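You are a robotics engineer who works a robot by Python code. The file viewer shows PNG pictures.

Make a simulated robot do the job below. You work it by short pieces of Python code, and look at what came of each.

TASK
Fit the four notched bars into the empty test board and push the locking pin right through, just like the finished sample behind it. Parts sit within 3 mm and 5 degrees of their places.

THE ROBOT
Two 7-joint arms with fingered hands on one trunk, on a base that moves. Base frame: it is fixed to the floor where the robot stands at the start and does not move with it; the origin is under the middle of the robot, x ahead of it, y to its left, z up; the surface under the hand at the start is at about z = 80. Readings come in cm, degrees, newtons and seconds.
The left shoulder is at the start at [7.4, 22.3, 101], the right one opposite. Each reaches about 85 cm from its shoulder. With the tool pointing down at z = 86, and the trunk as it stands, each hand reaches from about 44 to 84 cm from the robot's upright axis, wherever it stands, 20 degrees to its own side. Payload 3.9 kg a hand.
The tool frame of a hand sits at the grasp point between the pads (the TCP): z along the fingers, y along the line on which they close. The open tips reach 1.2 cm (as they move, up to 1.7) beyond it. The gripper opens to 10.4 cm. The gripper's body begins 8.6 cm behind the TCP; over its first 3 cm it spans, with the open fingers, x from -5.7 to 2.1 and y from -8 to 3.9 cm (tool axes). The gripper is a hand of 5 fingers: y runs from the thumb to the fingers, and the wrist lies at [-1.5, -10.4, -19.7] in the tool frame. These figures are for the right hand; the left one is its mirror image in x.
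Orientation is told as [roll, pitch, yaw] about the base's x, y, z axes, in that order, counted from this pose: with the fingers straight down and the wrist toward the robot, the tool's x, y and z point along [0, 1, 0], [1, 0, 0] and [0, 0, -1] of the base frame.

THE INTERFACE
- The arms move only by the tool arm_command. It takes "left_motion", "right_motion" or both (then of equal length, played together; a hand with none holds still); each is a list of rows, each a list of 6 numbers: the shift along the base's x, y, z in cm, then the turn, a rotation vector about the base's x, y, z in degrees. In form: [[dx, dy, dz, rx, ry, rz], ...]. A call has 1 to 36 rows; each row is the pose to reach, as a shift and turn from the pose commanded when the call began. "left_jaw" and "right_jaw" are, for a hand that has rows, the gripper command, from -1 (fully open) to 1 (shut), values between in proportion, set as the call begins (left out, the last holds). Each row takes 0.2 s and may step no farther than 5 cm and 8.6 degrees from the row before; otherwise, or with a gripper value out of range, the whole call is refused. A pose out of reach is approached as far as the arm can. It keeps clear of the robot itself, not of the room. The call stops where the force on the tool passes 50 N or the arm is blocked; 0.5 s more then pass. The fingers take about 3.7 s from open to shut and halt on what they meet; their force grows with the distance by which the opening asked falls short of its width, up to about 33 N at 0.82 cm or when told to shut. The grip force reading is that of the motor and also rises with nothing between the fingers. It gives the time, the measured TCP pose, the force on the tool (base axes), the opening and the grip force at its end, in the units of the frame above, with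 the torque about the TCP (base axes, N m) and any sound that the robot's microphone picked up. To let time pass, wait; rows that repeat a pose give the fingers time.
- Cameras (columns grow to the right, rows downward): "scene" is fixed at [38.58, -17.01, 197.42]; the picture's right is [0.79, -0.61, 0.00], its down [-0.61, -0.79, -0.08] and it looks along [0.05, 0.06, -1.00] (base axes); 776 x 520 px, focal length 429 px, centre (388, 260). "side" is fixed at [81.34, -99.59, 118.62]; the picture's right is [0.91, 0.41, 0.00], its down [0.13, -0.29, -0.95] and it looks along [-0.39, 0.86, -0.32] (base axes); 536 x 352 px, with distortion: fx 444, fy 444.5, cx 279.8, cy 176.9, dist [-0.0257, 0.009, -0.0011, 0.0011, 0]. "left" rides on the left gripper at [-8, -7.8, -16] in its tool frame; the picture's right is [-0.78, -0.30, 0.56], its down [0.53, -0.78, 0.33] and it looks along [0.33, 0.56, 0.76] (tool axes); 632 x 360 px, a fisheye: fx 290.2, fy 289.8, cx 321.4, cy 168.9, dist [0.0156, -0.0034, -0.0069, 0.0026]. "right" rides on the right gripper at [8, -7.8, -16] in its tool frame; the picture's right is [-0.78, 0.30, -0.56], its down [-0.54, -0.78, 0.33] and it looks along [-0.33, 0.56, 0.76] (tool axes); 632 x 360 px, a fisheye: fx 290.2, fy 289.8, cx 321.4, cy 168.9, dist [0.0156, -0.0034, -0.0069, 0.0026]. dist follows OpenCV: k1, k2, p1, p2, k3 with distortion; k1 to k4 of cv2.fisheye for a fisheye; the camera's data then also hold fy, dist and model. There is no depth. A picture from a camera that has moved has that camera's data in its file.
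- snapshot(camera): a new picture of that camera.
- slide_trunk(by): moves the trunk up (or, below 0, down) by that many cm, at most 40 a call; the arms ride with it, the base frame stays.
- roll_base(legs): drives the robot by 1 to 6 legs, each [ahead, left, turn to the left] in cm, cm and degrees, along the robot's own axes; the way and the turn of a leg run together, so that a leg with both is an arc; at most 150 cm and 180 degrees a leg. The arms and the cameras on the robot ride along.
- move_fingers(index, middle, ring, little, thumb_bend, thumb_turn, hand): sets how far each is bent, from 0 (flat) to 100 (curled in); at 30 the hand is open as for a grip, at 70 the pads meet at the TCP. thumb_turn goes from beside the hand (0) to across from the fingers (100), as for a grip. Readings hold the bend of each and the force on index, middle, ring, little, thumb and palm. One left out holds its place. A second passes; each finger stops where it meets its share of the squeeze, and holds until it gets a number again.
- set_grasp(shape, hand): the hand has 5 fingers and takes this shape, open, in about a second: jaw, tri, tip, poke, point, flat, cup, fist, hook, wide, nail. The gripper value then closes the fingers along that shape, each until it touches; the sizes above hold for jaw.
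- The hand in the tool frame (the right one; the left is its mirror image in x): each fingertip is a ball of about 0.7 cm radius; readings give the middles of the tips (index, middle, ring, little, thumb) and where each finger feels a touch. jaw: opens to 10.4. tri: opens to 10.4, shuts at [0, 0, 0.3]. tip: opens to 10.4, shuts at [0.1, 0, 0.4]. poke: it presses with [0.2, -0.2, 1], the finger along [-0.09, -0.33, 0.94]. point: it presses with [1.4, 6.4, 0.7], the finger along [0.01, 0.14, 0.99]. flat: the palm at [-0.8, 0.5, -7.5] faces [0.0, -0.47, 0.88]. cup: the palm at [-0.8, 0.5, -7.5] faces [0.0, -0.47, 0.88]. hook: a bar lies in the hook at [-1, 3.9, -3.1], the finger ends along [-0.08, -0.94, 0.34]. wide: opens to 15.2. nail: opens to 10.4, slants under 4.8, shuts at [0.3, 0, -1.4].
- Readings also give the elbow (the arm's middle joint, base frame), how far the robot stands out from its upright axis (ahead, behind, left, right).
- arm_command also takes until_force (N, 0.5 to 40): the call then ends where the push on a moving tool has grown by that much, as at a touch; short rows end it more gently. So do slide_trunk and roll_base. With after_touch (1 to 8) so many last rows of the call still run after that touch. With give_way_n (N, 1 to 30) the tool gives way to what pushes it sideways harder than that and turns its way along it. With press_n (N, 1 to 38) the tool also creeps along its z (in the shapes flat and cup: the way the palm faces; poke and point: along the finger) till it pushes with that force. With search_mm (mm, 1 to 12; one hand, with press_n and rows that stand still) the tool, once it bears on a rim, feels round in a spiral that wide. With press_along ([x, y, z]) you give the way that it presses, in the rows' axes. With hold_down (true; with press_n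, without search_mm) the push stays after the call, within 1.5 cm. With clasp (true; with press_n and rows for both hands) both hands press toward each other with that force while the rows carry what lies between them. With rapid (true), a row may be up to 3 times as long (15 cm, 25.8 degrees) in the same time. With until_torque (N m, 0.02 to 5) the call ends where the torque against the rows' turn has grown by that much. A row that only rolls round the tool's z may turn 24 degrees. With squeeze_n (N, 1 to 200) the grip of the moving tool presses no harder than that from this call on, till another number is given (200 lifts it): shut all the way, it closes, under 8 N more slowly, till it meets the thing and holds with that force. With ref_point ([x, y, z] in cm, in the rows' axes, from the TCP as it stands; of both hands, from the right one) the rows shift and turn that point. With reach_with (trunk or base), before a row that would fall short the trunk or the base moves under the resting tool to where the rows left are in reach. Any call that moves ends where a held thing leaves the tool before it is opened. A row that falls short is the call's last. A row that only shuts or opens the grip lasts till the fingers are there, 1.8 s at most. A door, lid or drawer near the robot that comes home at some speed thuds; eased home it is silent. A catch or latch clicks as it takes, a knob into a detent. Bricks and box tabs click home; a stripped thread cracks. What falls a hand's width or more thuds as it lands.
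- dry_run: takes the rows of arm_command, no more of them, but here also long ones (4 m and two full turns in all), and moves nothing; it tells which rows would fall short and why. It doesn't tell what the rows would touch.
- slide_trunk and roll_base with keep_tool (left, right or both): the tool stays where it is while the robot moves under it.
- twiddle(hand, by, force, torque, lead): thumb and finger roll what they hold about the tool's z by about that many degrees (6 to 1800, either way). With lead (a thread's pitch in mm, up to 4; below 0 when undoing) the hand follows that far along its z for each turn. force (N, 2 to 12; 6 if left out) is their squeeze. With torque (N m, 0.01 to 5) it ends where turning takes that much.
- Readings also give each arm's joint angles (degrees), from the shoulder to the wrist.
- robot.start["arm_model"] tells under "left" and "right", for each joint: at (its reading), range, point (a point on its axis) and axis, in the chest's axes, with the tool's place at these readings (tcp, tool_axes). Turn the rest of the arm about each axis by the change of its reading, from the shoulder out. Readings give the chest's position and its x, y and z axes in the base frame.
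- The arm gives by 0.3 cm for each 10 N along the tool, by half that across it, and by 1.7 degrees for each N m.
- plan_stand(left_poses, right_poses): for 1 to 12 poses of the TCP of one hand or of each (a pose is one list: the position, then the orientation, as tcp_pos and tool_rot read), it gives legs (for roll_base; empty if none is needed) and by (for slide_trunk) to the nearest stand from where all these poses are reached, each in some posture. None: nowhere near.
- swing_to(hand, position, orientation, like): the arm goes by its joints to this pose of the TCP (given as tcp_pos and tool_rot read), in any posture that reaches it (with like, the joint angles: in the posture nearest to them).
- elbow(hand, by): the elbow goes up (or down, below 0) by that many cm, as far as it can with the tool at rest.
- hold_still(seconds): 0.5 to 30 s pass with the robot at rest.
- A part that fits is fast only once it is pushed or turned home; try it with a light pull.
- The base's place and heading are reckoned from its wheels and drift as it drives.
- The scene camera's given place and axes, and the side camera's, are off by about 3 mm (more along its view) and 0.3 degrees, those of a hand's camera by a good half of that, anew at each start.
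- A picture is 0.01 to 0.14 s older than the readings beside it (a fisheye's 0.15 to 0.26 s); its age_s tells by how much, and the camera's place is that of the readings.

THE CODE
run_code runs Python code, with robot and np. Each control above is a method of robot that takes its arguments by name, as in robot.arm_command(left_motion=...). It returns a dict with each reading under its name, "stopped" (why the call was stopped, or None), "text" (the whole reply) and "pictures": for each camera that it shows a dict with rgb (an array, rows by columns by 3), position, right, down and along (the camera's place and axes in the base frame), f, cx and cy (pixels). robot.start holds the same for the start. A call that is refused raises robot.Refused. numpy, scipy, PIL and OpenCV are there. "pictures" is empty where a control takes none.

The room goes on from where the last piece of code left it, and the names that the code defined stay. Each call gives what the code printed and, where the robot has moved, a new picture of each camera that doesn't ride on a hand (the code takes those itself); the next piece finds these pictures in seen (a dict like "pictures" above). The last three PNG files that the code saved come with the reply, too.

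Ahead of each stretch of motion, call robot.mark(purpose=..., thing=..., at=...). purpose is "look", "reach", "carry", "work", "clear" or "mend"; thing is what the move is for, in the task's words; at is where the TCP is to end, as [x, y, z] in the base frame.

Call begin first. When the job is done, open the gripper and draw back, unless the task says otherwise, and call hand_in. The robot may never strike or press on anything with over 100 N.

Request:
begin()

```text
The code runs in /workdir/runs/start0.
clock: 0.0
left_tcp_pos: [54.55, 2.77, 110.8]
left_tool_rot: [0.1, 0.0, 0.0]
left_wrist_force: [-1.3, -0.5, -0.5]
left_ft_torque: [-0.01, -0.02, 0.01]
left_grip_width: 10.34
left_grip_force: 0.1
left_shape: jaw
left_bend: [30.0, 30.0, 30.0, 30.0, 30.0, 97.0]
left_finger forces: [0.1, 0.1, 0.0, 0.0, 0.1, 0.1]
left_fingertips: [[-0.59, 5.77, 0.27], [1.1, 5.81, 0.34], [2.89, 6.0, -0.03], [4.24, 5.72, -1.98], [0.05, -5.89, 0.19]]
left_joint angles: [128.9, 16.0, -70.3, 81.9, -103.2, 104.6, -117.6]
left_elbow: [35.92, 29.4, 115.86]
right_tcp_pos: [39.46, -31.45, 100.33]
right_tool_rot: [0.1, 0.1, 0.0]
right_wrist_force: [1.1, 1.3, 0.1]
right_ft_torque: [-0.02, 0.01, -0.01]
right_grip_width: 10.37
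right_grip_force: 0.1
right_shape: jaw
right_bend: [30.0, 30.0, 30.0, 30.0, 30.0, 97.0]
right_finger forces: [0.0, 0.0, 0.1, 0.0, 0.0, 0.1]
right_fingertips: [[0.56, 5.74, 0.33], [-1.09, 5.91, 0.34], [-2.73, 5.88, -0.05], [-4.31, 5.7, -1.88], [0.01, -5.89, 0.19]]
right_joint angles: [85.6, 67.8, -21.5, 129.2, -94.3, 113.6, -130.9]
right_elbow: [20.53, -52.12, 98.89]
trunk travel left (down, up): [-14.0, 25.1]
robot x, y, heading: [0.16, 0.07, -0.1]
stands out: [62.1, 43.5, 36.8, 60.4]
chest position: [3.66, -0.24, 101.84]
chest axes: [[0.9745, 0.0003, -0.2246], [0.0, 1.0, 0.0015], [0.2246, -0.0014, 0.9745]]
at 0 s; pictures: scene, side
```

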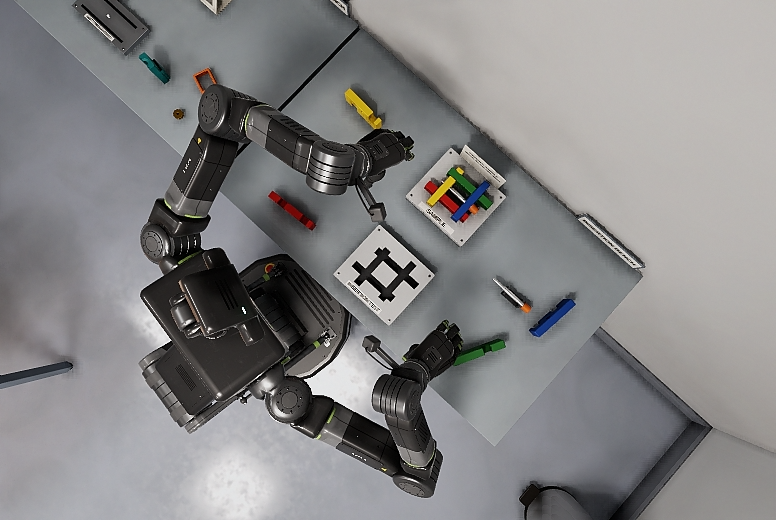

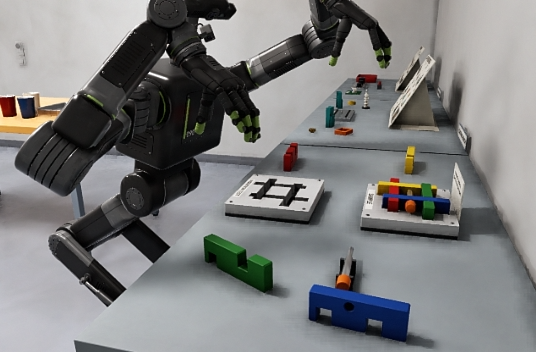

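```python
from PIL import Image
import cv2, os
print(robot.start.keys())
P=robot.start['pictures']
for k,v in P.items(): print(k,{a:(b if a!='rgb' else b.shape) for a,b in v.items()})
def crop(p,box,s,name):
    im=Image.fromarray(p['rgb']).crop(box); im=im.resize((int(im.width*s),int(im.height*s)),Image.BICUBIC); im.save(name)
crop(P['scene'],(320,130,530,340),5,'a.png')
crop(P['side'],(190,130,480,352),4,'b.png')
L=robot.snapshot(camera='left');R=robot.snapshot(camera='right')
print(L.keys())
print(robot.start['arm_model'])
```

```text
dict_keys(['stopped', 'text', 'clock', 'left_tcp_pos', 'left_tool_rot', 'left_wrist_force', 'left_ft_torque', 'left_grip_width', 'left_grip_force', 'left_shape', 'left_bend', 'left_finger forces', 'left_fingertips', 'left_joint angles', 'left_elbow', 'right_tcp_pos', 'right_tool_rot', 'right_wrist_force', 'right_ft_torque', 'right_grip_width', 'right_grip_force', 'right_shape', 'right_bend', 'right_finger forces', 'right_fingertips', 'right_joint angles', 'right_elbow', 'trunk travel left (down, up)', 'robot x, y, heading', 'stands out', 'chest position', 'chest axes', 'pictures', 'arm_model'])
scene {'position': array([ 38.58, -17.01, 197.42]), 'right': array([ 0.7919, -0.6106,  0.    ]), 'down': array([-0.6089, -0.7896, -0.0761]), 'along': array([ 0.0465,  0.0603, -0.9971]), 'f': 428.6, 'cx': 388.0, 'cy': 260.0, 'age_s': 0.081, 'rgb': (520, 776, 3)}
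right {'position': array([ 31.72, -23.51, 116.45]), 'right': array([ 0.2971, -0.7772,  0.5547]), 'down': array([-0.7774, -0.5342, -0.3322]), 'along': array([ 0.5545, -0.3325, -0.7629]), 'f': 290.2, 'cx': 321.4, 'cy': 168.9, 'fy': 289.8, 'dist': array([ 0.0156, -0.0034, -0.0069,  0.0026]), 'model': 'fisheye', 'age_s': 0.178, 'rgb': (360, 632, 3)}
left {'position': array([ 46.74,  -5.24, 126.82]), 'right': array([-0.2966, -0.7764, -0.5562]), 'down': array([-0.7779,  0.5342, -0.3309]), 'along': array([ 0.5541,  0.3345, -0.7623]), 'f': 290.2, 'cx': 321.4, 'cy': 168.9, 'fy': 289.8, 'dist': array([ 0.0156, -0.0034, -0.0069,  0.0026]), 'model': 'fisheye', 'age_s': 0.197, 'rgb': (360, 632, 3)}
side {'position': array([ 81.34, -99.59, 118.62]), 'right': array([0.91  , 0.4146, 0.    ]), 'down': array([ 0.132 , -0.2897, -0.948 ]), 'along': array([-0.393 ,  0.8627, -0.3183]), 'f': 444.0, 'cx': 279.8, 'cy': 176.9, 'fy': 444.5, 'dist': array([-0.0257,  0.009 , -0.0011,  0.0011,  0.    ]), 'model': 'radial', 'age_s': 0.116, 'rgb': (352, 536, 3)}
dict_keys(['stopped', 'text', 'taken', 'pictures'])
{'left': {'at': [128.9, 15.99, -70.33, 81.87, -103.22, 104.58, -117.63], 'range': [[-66.0, 170.0], [-23.0, 147.0], [-147.0, 147.0], [2.0, 144.0], [-164.0, 164.0], [-115.0, 115.0], [-172.0, 172.0]], 'point': [[3.79, 15.5, 0.01], [3.79, 22.45, 0.0], [11.13, 25.17, 5.94], [28.24, 29.69, 20.66], [30.64, 22.2, 26.65], [32.6, 4.59, 37.08], [36.81, 4.58, 33.55]], 'axis': [[-0.0003, -1.0, 0.0014], [-0.6296, 0.0013, 0.777], [-0.747, -0.276, -0.6048], [0.6647, -0.3248, -0.6728], [-0.095, 0.8565, -0.5074], [0.5693, 0.4648, 0.6781], [-0.7664, 0.0016, 0.6423]], 'slides': [False, False, False, False, False, False, False], 'tcp': [47.22, 3.05, 20.22], 'tool_axes': [[0.0005, 1.0, -0.002], [0.9742, 0.0, 0.2255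], [0.2255, -0.002, -0.9742]]}, 'right': {'at': [85.63, 67.84, -21.52, 129.22, -94.26, 113.64, -130.89], 'range': [[-66.0, 170.0], [-23.0, 147.0], [-147.0, 147.0], [2.0, 144.0], [-164.0, 164.0], [-115.0, 115.0], [-172.0, 172.0]], 'point': [[3.78, -15.21, 0.05], [3.78, -22.16, 0.06], [7.47, -31.26, -0.2], [16.9, -52.22, 0.99], [18.76, -46.77, 9.02], [20.37, -32.5, 23.74], [24.59, -32.51, 20.21]], 'axis': [[-0.0003, -1.0, 0.0014], [-0.0741, -0.0014, -0.9972], [0.3758, -0.9263, -0.0266], [-0.8321, -0.35, 0.4302], [0.0783, 0.6938, 0.7159], [-0.4858, 0.6536, -0.5803], [0.7661, -0.0012, -0.6427]], 'slides': [False, False, False, False, False, False, False], 'tcp': [34.99, -31.03, 6.87], 'tool_axes': [[0.0001, 1.0, -0.0017], [0.9743, 0.0003, 0.2251], [0.2251, -0.0017, -0.9743]]}}
at 0 s; pictures: a.png, b.png
```

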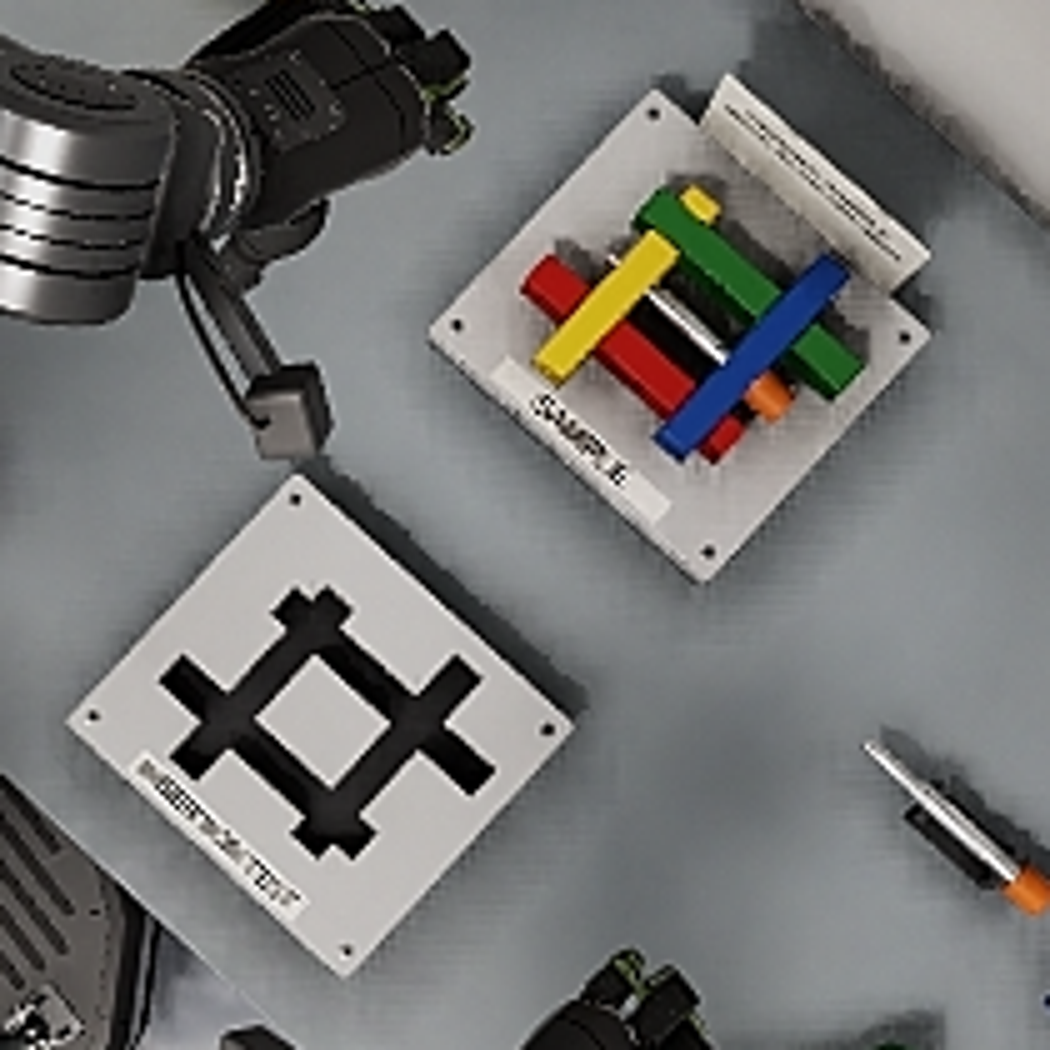

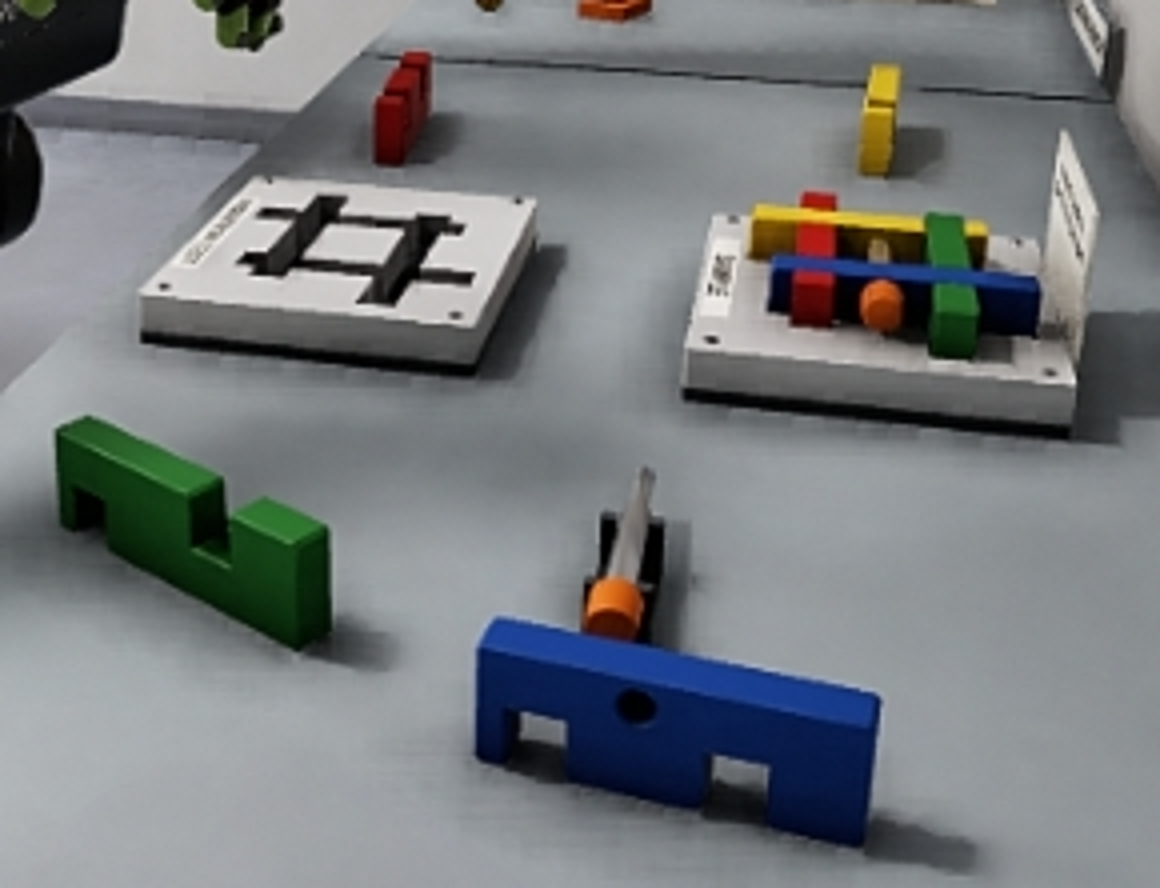

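```python
crop(P['left'],(0,0,632,360),2.2,'a.png')
crop(P['right'],(0,0,632,360),2.2,'b.png')
crop(P['scene'],(230,60,610,400),3,'c.png')
print(L['text'], L['taken'])
```

```text
taken
at 0 s; pictures: a.png, b.png, c.png
```

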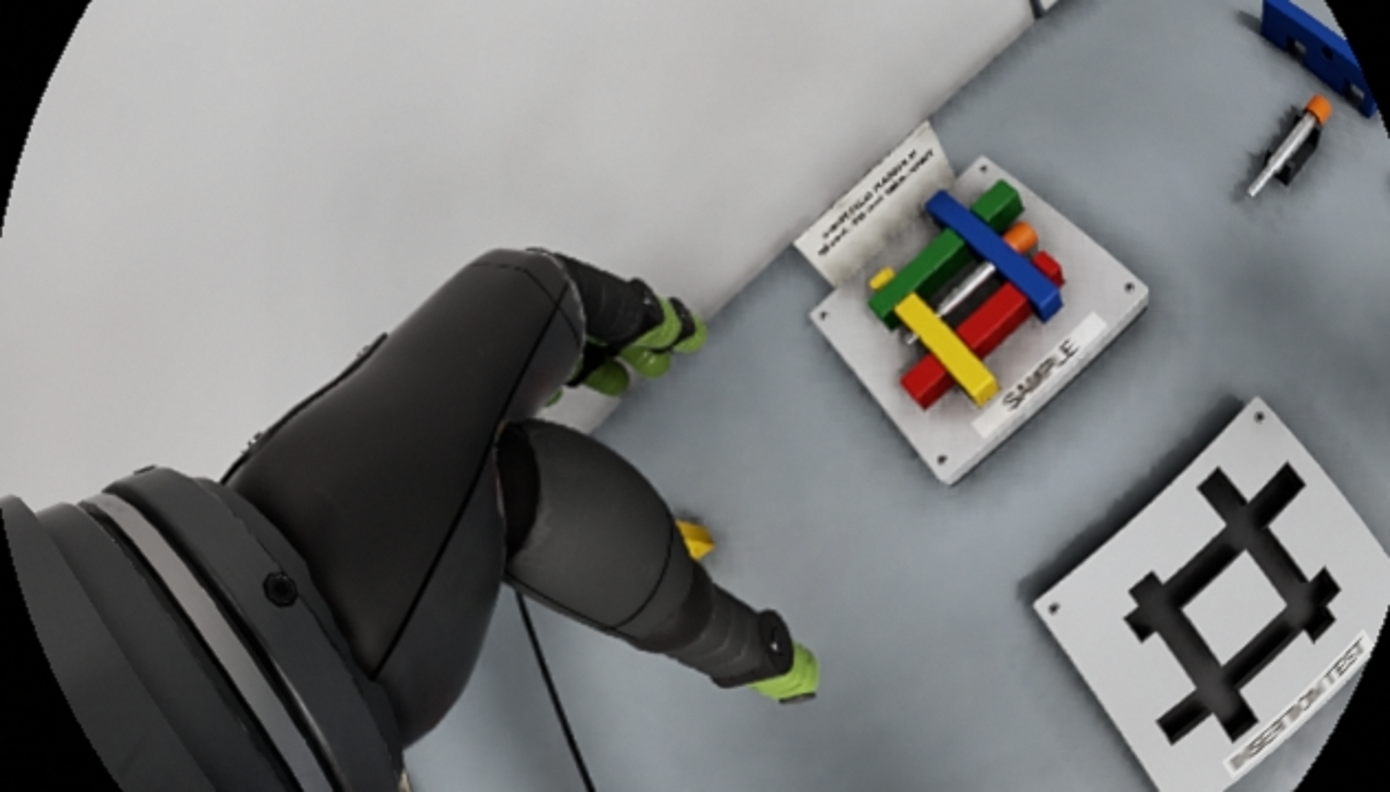

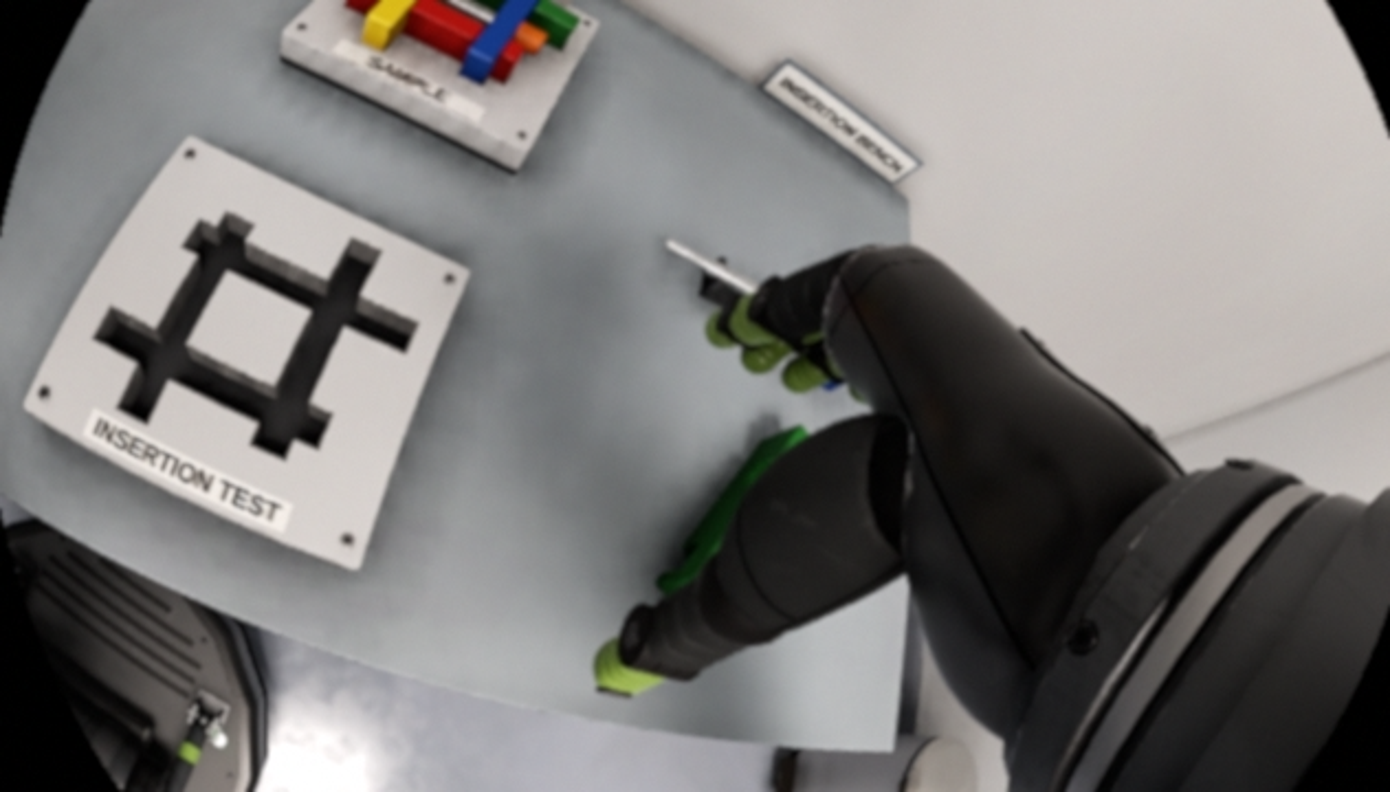

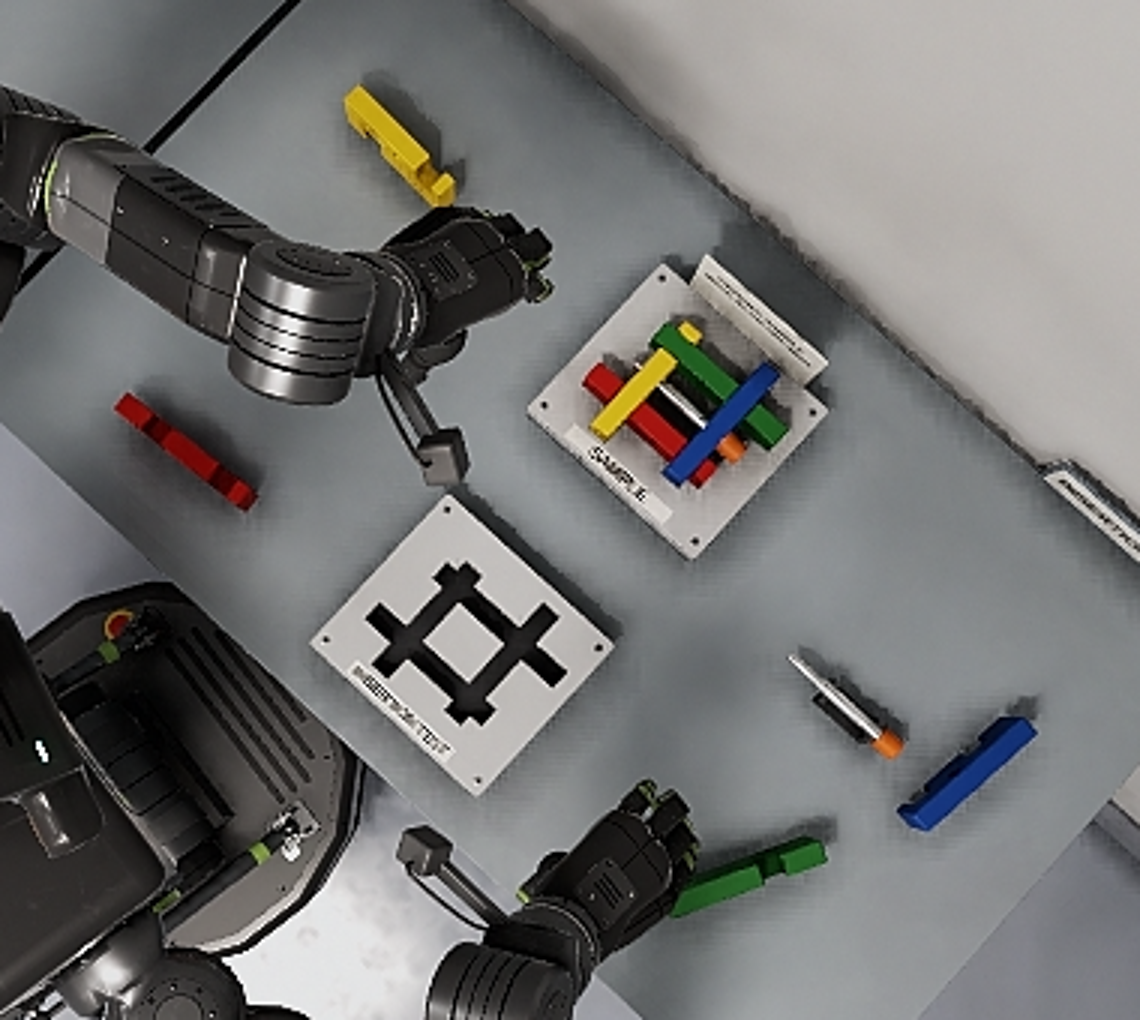

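```python
from scipy.spatial.transform import Rotation as Rot
from scipy.optimize import least_squares
from PIL import ImageDraw
def camR(c): return np.array([c['right'],c['down'],c['along']],float)
def proj(c,X):
    X=np.asarray(X,float); sh=X.shape[:-1]
    q=(X.reshape(-1,3)-np.array(c['position']))@camR(c).T
    m=c.get('model'); f=c['f']; fy=c.get('fy',f)
    if m=='fisheye':
        r=np.hypot(q[:,0],q[:,1]); th=np.arctan2(r,q[:,2]); k=c['dist']
        td=th*(1+k[0]*th**2+k[1]*th**4+k[2]*th**6+k[3]*th**8); s=td/np.maximum(r,1e-9)
        x=q[:,0]*s;y=q[:,1]*s
    else:
        x=q[:,0]/q[:,2];y=q[:,1]/q[:,2]
        if m=='radial':
            k1,k2,p1,p2,k3=c['dist'];r2=x*x+y*y;a=1+k1*r2+k2*r2**2+k3*r2**3
            x,y=x*a+2*p1*x*y+p2*(r2+2*x*x),y*a+p1*(r2+2*y*y)+2*p2*x*y
    return np.stack([f*x+c['cx'],fy*y+c['cy']],-1).reshape(sh+(2,))
def ray(c,uv):
    u,v=uv; f=c['f']; fy=c.get('fy',f); x=(u-c['cx'])/f;y=(v-c['cy'])/fy; m=c.get('model')
    if m=='fisheye':
        td=np.hypot(x,y);k=c['dist'];th=td
        for i in range(20): th=td/(1+k[0]*th**2+k[1]*th**4+k[2]*th**6+k[3]*th**8)
        d=np.array([np.sin(th)*x/td,np.sin(th)*y/td,np.cos(th)])
    else:
        if m=='radial':
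            k1,k2,p1,p2,k3=c['dist'];x0,y0=x,y
            for i in range(20):
                r2=x*x+y*y;a=1+k1*r2+k2*r2**2+k3*r2**3
                x,y=(x0-2*p1*x*y-p2*(r2+2*x*x))/a,(y0-p1*(r2+2*y*y)-2*p2*x*y)/a
        d=np.array([x,y,1.])
    d=np.linalg.solve(camR(c),d); return d/np.linalg.norm(d)
def onz(c,uv,z):
    d=ray(c,uv);o=np.array(c['position']);return o+d*(z-o[2])/d[2]
def tri(obs):
    A=np.zeros((3,3));b=np.zeros(3)
    for c,uv in obs:
        d=ray(c,uv);M=np.eye(3)-np.outer(d,d);A+=M;b+=M@np.array(c['position'])
    X=np.linalg.solve(A,b); return X,[np.round(proj(c,X)-uv,1) for c,uv in obs]
def top(c,z,x0,x1,y0,y1,s=30,name=None,grid=1):
    xs=x1-(np.arange(int((x1-x0)*s))+.5)/s; ys=y1-(np.arange(int((y1-y0)*s))+.5)/s
    X,Y=np.meshgrid(xs,ys,indexing='ij'); uv=proj(c,np.stack([X,Y,np.full_like(X,z)],-1)).astype(np.float32)
    im=cv2.remap(c['rgb'],uv[...,0],uv[...,1],cv2.INTER_CUBIC)
    im=Image.fromarray(im);d=ImageDraw.Draw(im)
    if grid:
        for x in range(int(np.ceil(x0)),int(x1)+1):
            if x%grid: continue
            d.text((0,(x1-x)*s-5),str(x),fill=(255,0,255))
            for y in range(int(np.ceil(y0)),int(y1)+1):
                if y%grid==0: d.rectangle(((y1-y)*s-1,(x1-x)*s-1,(y1-y)*s,(x1-x)*s),fill=(255,0,255))
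        for y in range(int(np.ceil(y0)),int(y1)+1):
            if y%grid==0: d.text(((y1-y)*s-8,0),str(y),fill=(255,0,255))
    if name: im.save(name)
    return im
def snap(cam,n=1):
    ps=[robot.snapshot(camera=cam)['pictures'][cam] for i in range(n)]
    c=dict(ps[-1]); c['rgb']=np.clip(np.mean([p['rgb'].astype(float) for p in ps],0)+.5,0,255).astype(np.uint8); return c
import time
t=time.time()
C0={k:snap(k,4) for k in ['scene','side','left','right']}
print(time.time()-t)
for k in C0: print(k,np.abs(C0[k]['rgb'].astype(float)-P[k]['rgb']).mean())
# corners of test board
def S(u,v): return (320+(u+.5)/5-.5,130+(v+.5)/5-.5)
def D(u,v): return (190+(u+.5)/4-.5,130+(v+.5)/4-.5)
def H(u,v): return ((u+.5)/2.2-.5,(v+.5)/2.2-.5)
sc,sd,cl,cr=[C0[k] for k in ['scene','side','left','right']]
print(tri([(sc,S(295,498)),(sd,D(518,201)),(cl,H(1054,608)),(cr,H(190,153))]))
print(tri([(sc,S(548,729)),(sd,D(455,315)),(cl,H(1259,416)),(cr,H(449,278))]))
print(tri([(sc,S(347,950)),(sd,D(164,287)),(cr,H(347,539))]))
print(tri([(sc,S(93,716)),(sd,D(268,181)),(cr,H(44,392))]))
```

```text
11.409474849700928
scene 0.6520502907745176
side 0.644706156716418
left 4.4294992381622125
right 0.8288531411157993
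(array([47.52414192, -2.42159692, 83.44295479]), [array([ 2.6, -0.1]), array([-0.3,  0. ]), array([-0.7,  2.8]), array([-1.8,  0.3])])
(array([ 50.59081322, -20.44906117,  83.47367914]), [array([ 2.5, -0.1]), array([-0.2, -0.7]), array([-0.3,  3.2]), array([-1.1,  0.7])])
(array([ 34.83969409, -23.02209769,  83.23725699]), [array([ 1.7, -0.2]), array([ 0.1, -0.2]), array([-3.3,  2.2])])
(array([31.70725016, -4.90693229, 83.22819502]), [array([ 1.7, -0.4]), array([-0.2,  0.3]), array([-3.4,  1.3])])
at 0 s; pictures: none, as the robot has not moved
```

```python
def top(c,z,x0,x1,y0,y1,s=30,name=None,grid=1):
    xs=x1-(np.arange(int((x1-x0)*s))+.5)/s; ys=y1-(np.arange(int((y1-y0)*s))+.5)/s
    X,Y=np.meshgrid(xs,ys,indexing='ij'); uv=proj(c,np.stack([X,Y,np.full_like(X,z)],-1)).astype(np.float32)-.5
    im=cv2.remap(c['rgb'],uv[...,0],uv[...,1],cv2.INTER_CUBIC)
    im=Image.fromarray(im);d=ImageDraw.Draw(im)
    if grid:
        for x in range(int(np.ceil(x0)),int(x1)+1):
            if x%grid: continue
            d.text((0,(x1-x)*s-5),str(x),fill=(255,0,255))
            for y in range(int(np.ceil(y0)),int(y1)+1):
                if y%grid==0: d.rectangle(((y1-y)*s-1,(x1-x)*s-1,(y1-y)*s,(x1-x)*s),fill=(255,0,255))
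        for y in range(int(np.ceil(y0)),int(y1)+1):
            if y%grid==0: d.text(((y1-y)*s-8,0),str(y),fill=(255,0,255))
    if name: im.save(name)
    return im
top(sc,83.3,29,54,-25,0,40,'a.png');top(cr,83.3,29,54,-25,0,40,'b.png');top(cl,83.3,29,54,-25,0,40,'c.png')
```

```text
at 0 s; pictures: a.png, b.png, c.png
```

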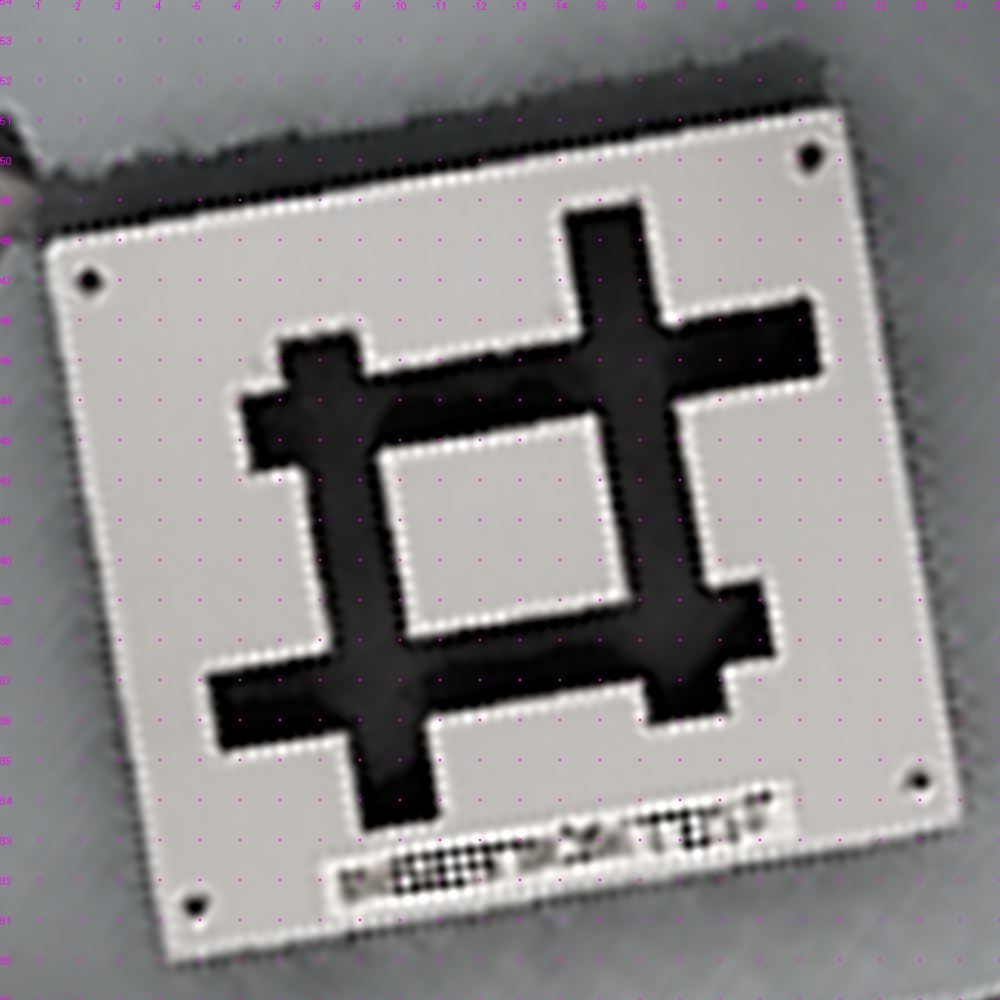

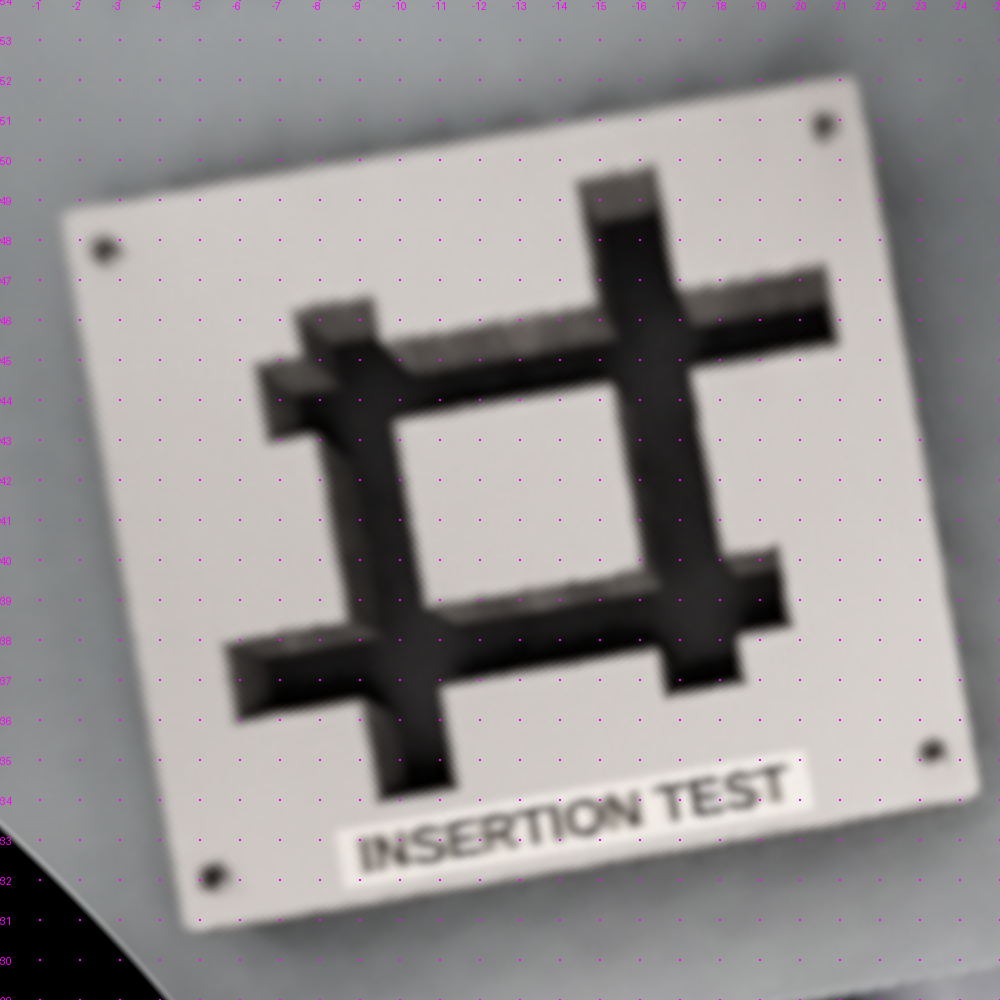

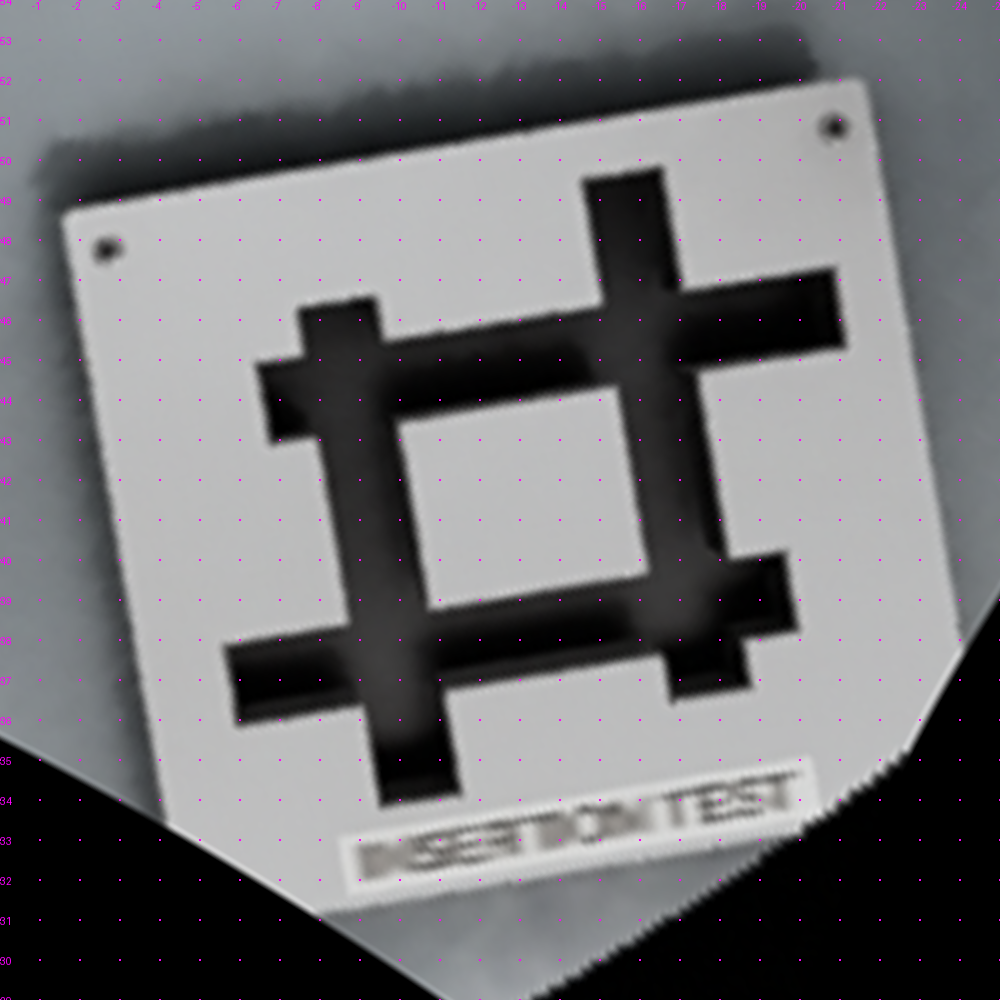

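```python
def crop(p,box,s,name=None):
    im=Image.fromarray(p['rgb']).crop(box); im=im.resize((int(im.width*s),int(im.height*s)),Image.BICUBIC)
    if name: im.save(name)
    return im
def mont(ims,name,cols=None):
    cols=cols or len(ims); w=max(i.width for i in ims);h=max(i.height for i in ims);rows=-(-len(ims)//cols)
    o=Image.new('RGB',(w*cols,h*rows))
    for k,i in enumerate(ims): o.paste(i,(w*(k%cols),h*(k//cols)))
    o.save(name)
crop(cl,(355,45,535,225),6,'a.png')
crop(sd,(350,155,480,245),10,'b.png')
mont([crop(sc,(335,80,395,140),10),crop(sc,(262,180,322,240),10),crop(sc,(450,322,510,382),10),crop(sc,(485,260,585,360),6)],'c.png',2)
```

```text
at 0 s; pictures: a.png, b.png, c.png
```

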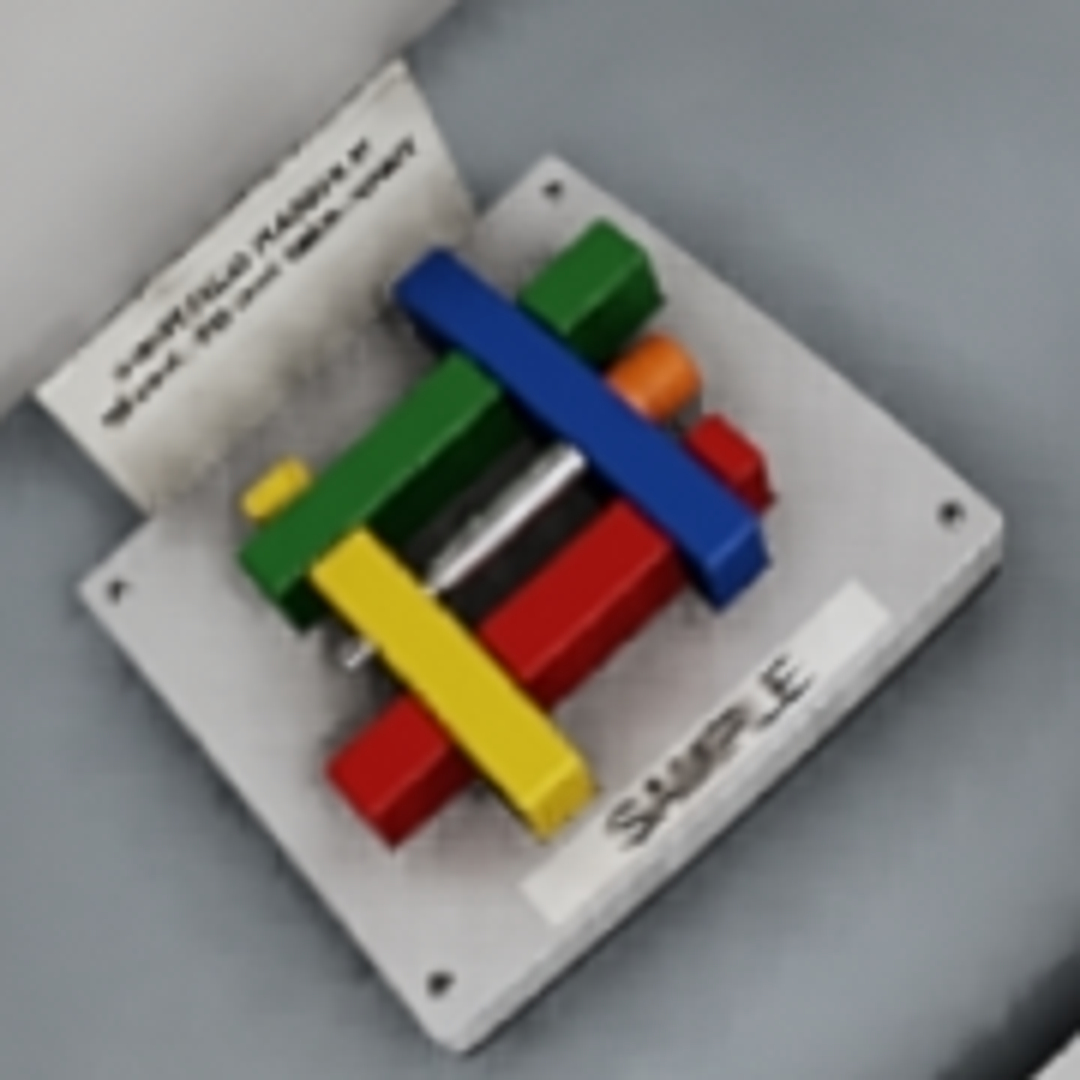

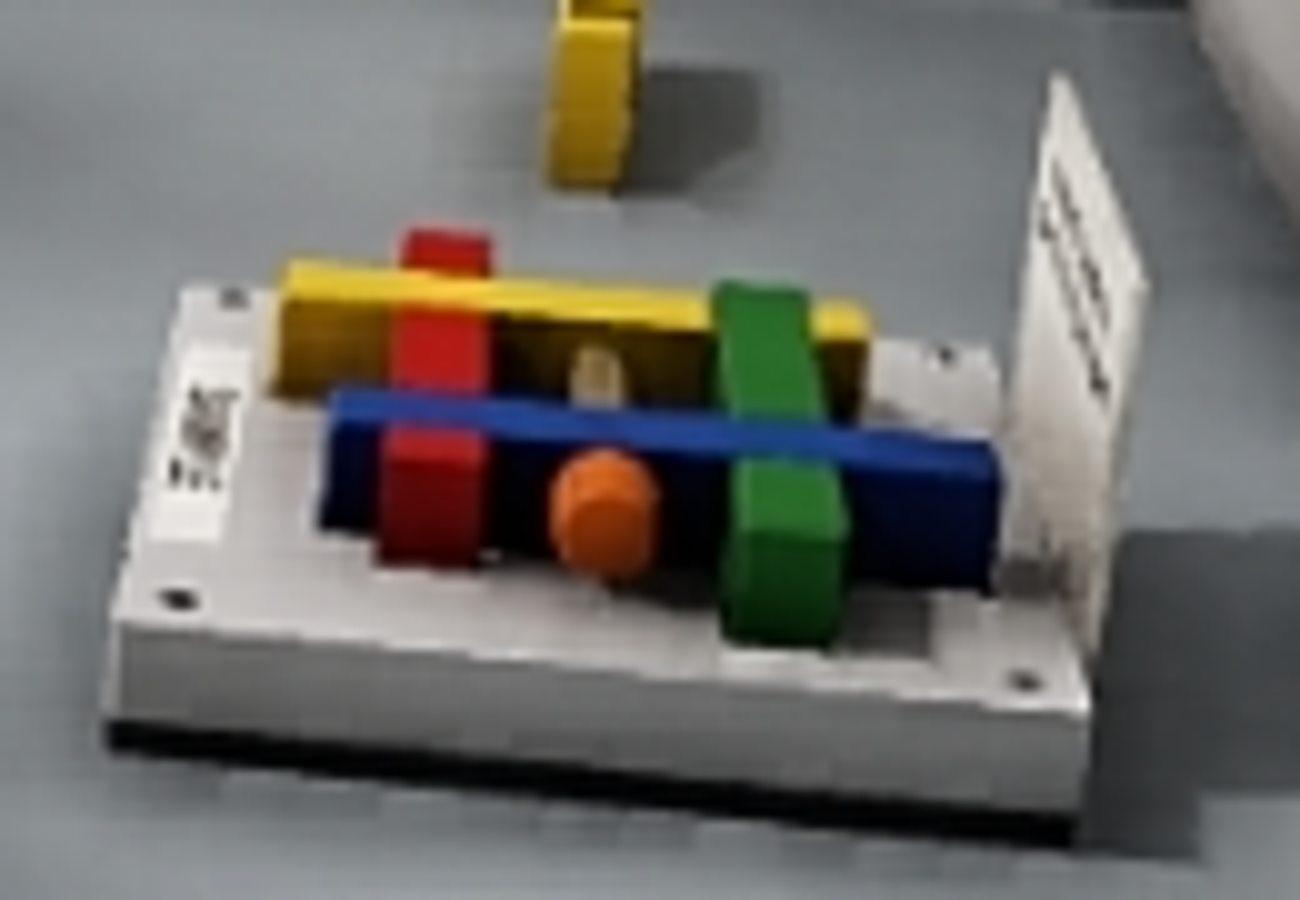

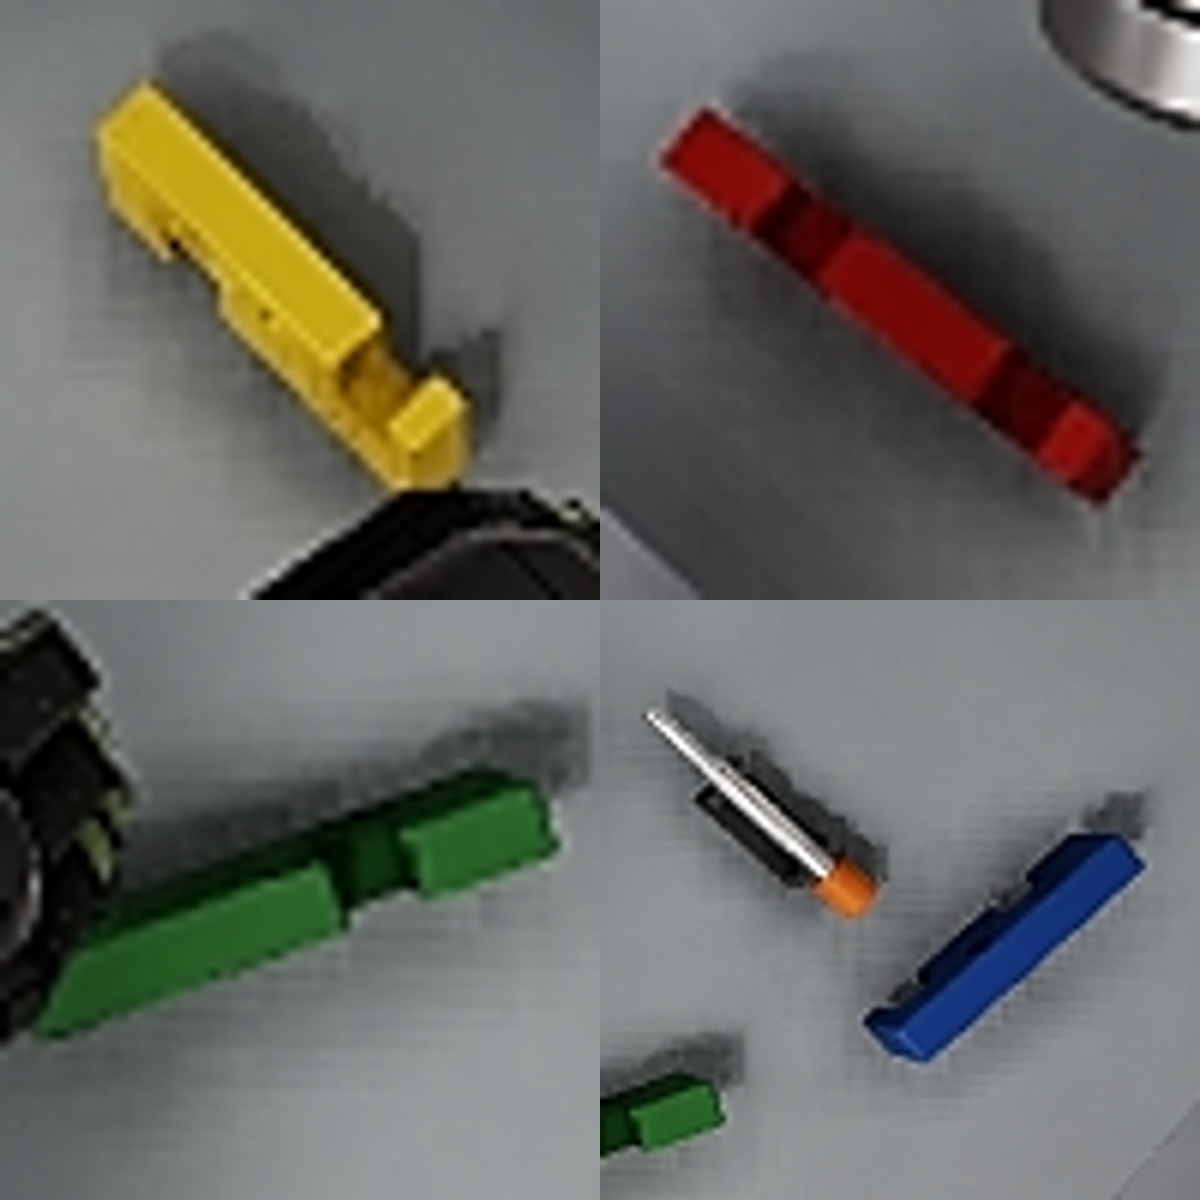

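```python
from scipy.ndimage import map_coordinates, gaussian_filter
def Rz(a): return Rot.from_euler('z',a,degrees=True).as_matrix()
def corr(c,d):
    c2=dict(c);R=camR(c); U,_,Vt=np.linalg.svd(R);R=U@Vt
    c2['position']=np.array(c['position'])+R.T@np.array(d[:3])
    R2=Rot.from_rotvec(np.radians(d[3:6])).as_matrix().T@R
    c2['right'],c2['down'],c2['along']=R2; return c2
def b2(px): 
    p=np.array([54-px[1]/40-41.49,-px[0]/40+12.96,0]); return np.round((Rz(-9.8)@p)[:2],2)
for n,l in dict(red=[(224,644),(236,722),(780,546),(792,626)],green=[(255,364),(268,442),(825,265),(838,344)],yellow=[(294,311),(373,296),(379,802),(458,788)],blue=[(577,180),(655,165),(666,697),(746,683)],out=[(60,213),(857,73),(983,797),(185,935)]).items(): print(n,[b2(p).tolist() for p in l])
def A6(u,v): return (355+u/6,45+v/6)
def B10(u,v): return (350+u/10,155+v/10)
def S(u,v): return (320+(u+.5)/5,130+(v+.5)/5)
def D(u,v): return (190+(u+.5)/4,130+(v+.5)/4)
def H(u,v): return ((u+.5)/2.2,(v+.5)/2.2)
def dark(c,uv,r=3):
    g=c['rgb'].astype(float).mean(2); u,v=uv
    for it in range(4):
        a=np.arange(-r,r+.01,.25);X,Y=np.meshgrid(a,a); m=X**2+Y**2<=r*r
        p=map_coordinates(g,[v+Y-.5,u+X-.5],order=1); w=np.clip(np.median(p[m])*0.9-p,0,None)*m
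        u+=(w*X).sum()/w.sum();v+=(w*Y).sum()/w.sum()
    return np.array([u,v])
# screws: (board, su, sv)
SCR={('t',1,1):dict(scene=S(295,498),side=D(518,201),left=H(1054,608),right=H(190,153)),
('t',1,-1):dict(scene=S(548,729),side=D(455,315),left=H(1259,416),right=H(449,278)),
('t',-1,-1):dict(scene=S(347,950),side=D(164,287),right=H(347,539)),
('t',-1,1):dict(scene=S(93,716),right=H(44,392)),
('s',1,1):dict(scene=S(653,113),side=B10(946,355),left=A6(117,589)),
('s',1,-1):dict(scene=S(904,338),side=B10(1025,682),left=A6(554,189),right=H(587,22)),
('s',-1,-1):dict(scene=S(708,552),side=B10(178,598),left=A6(951,513),right=H(521,134)),
('s',-1,1):dict(scene=S(457,325),side=B10(233,297),left=A6(440,983),right=H(302,26))}
for k,o in SCR.items():
    for cam in o: o[cam]=dark(C0[cam],o[cam],dict(scene=2.2,side=2,left=3.5,right=4)[cam])
    print(k,tri([(C0[cam],uv) for cam,uv in o.items()]))
```

```text
red [[-2.28, 7.86], [-4.26, 7.9], [-2.24, -6.25], [-4.26, -6.21]]
green [[4.48, 5.91], [2.5, 5.92], [4.49, -8.55], [2.49, -8.54]]
yellow [[5.62, 4.72], [5.65, 2.71], [-6.84, 4.72], [-6.83, 2.71]]
blue [[7.64, -2.81], [7.68, -4.79], [-5.47, -2.8], [-5.47, -4.83]]
out [[9.03, 10.07], [9.09, -10.16], [-9.28, -10.18], [-9.29, 10.06]]
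('t', 1, 1) (array([47.53301001, -2.50460512, 83.37578124]), [array([ 2.3, -0.6]), array([-0.9,  0.1]), array([-0.5,  1.9]), array([-1.7,  0.2])])
('t', 1, -1) (array([ 50.5996572 , -20.55786941,  83.39553163]), [array([ 2.3, -0.4]), array([-0.9, -0.7]), array([-0.7,  2.2]), array([-1.1,  0.9])])
('t', -1, -1) (array([ 34.88851324, -23.13112733,  83.21948376]), [array([ 1.6, -0.5]), array([-0.3, -0.2]), array([-2.8,  1.8])])
('t', -1, 1) (array([31.69796037, -4.89119993, 82.65474415]), [array([ 1.3, -0.7]), array([-2.2,  2.4])])
('s', 1, 1) (array([75.90179025,  2.41018497, 83.44372069]), [array([ 2.3, -0.8]), array([-1.5, -0.1]), array([-0.2,  2.1])])
('s', 1, -1) (array([ 78.87584767, -15.21121181,  83.16398382]), [array([ 1. , -1.4]), array([-2.3, -0.4]), array([-1.4,  4.4]), array([4.7, 0.6])])
('s', -1, -1) (array([ 63.33477184, -18.35127839,  83.41992873]), [array([ 2.5, -0.4]), array([-1.3, -0.6]), array([-0.3,  2.3]), array([-0.9,  0.2])])
('s', -1, 1) (array([60.24019674, -0.35824266, 83.43030673]), [array([ 2.4, -0.5]), array([-0.9, -0.1]), array([-0.1,  2.2]), array([-1.2, -0.1])])
at 0 s; pictures: none, as the robot has not moved
```

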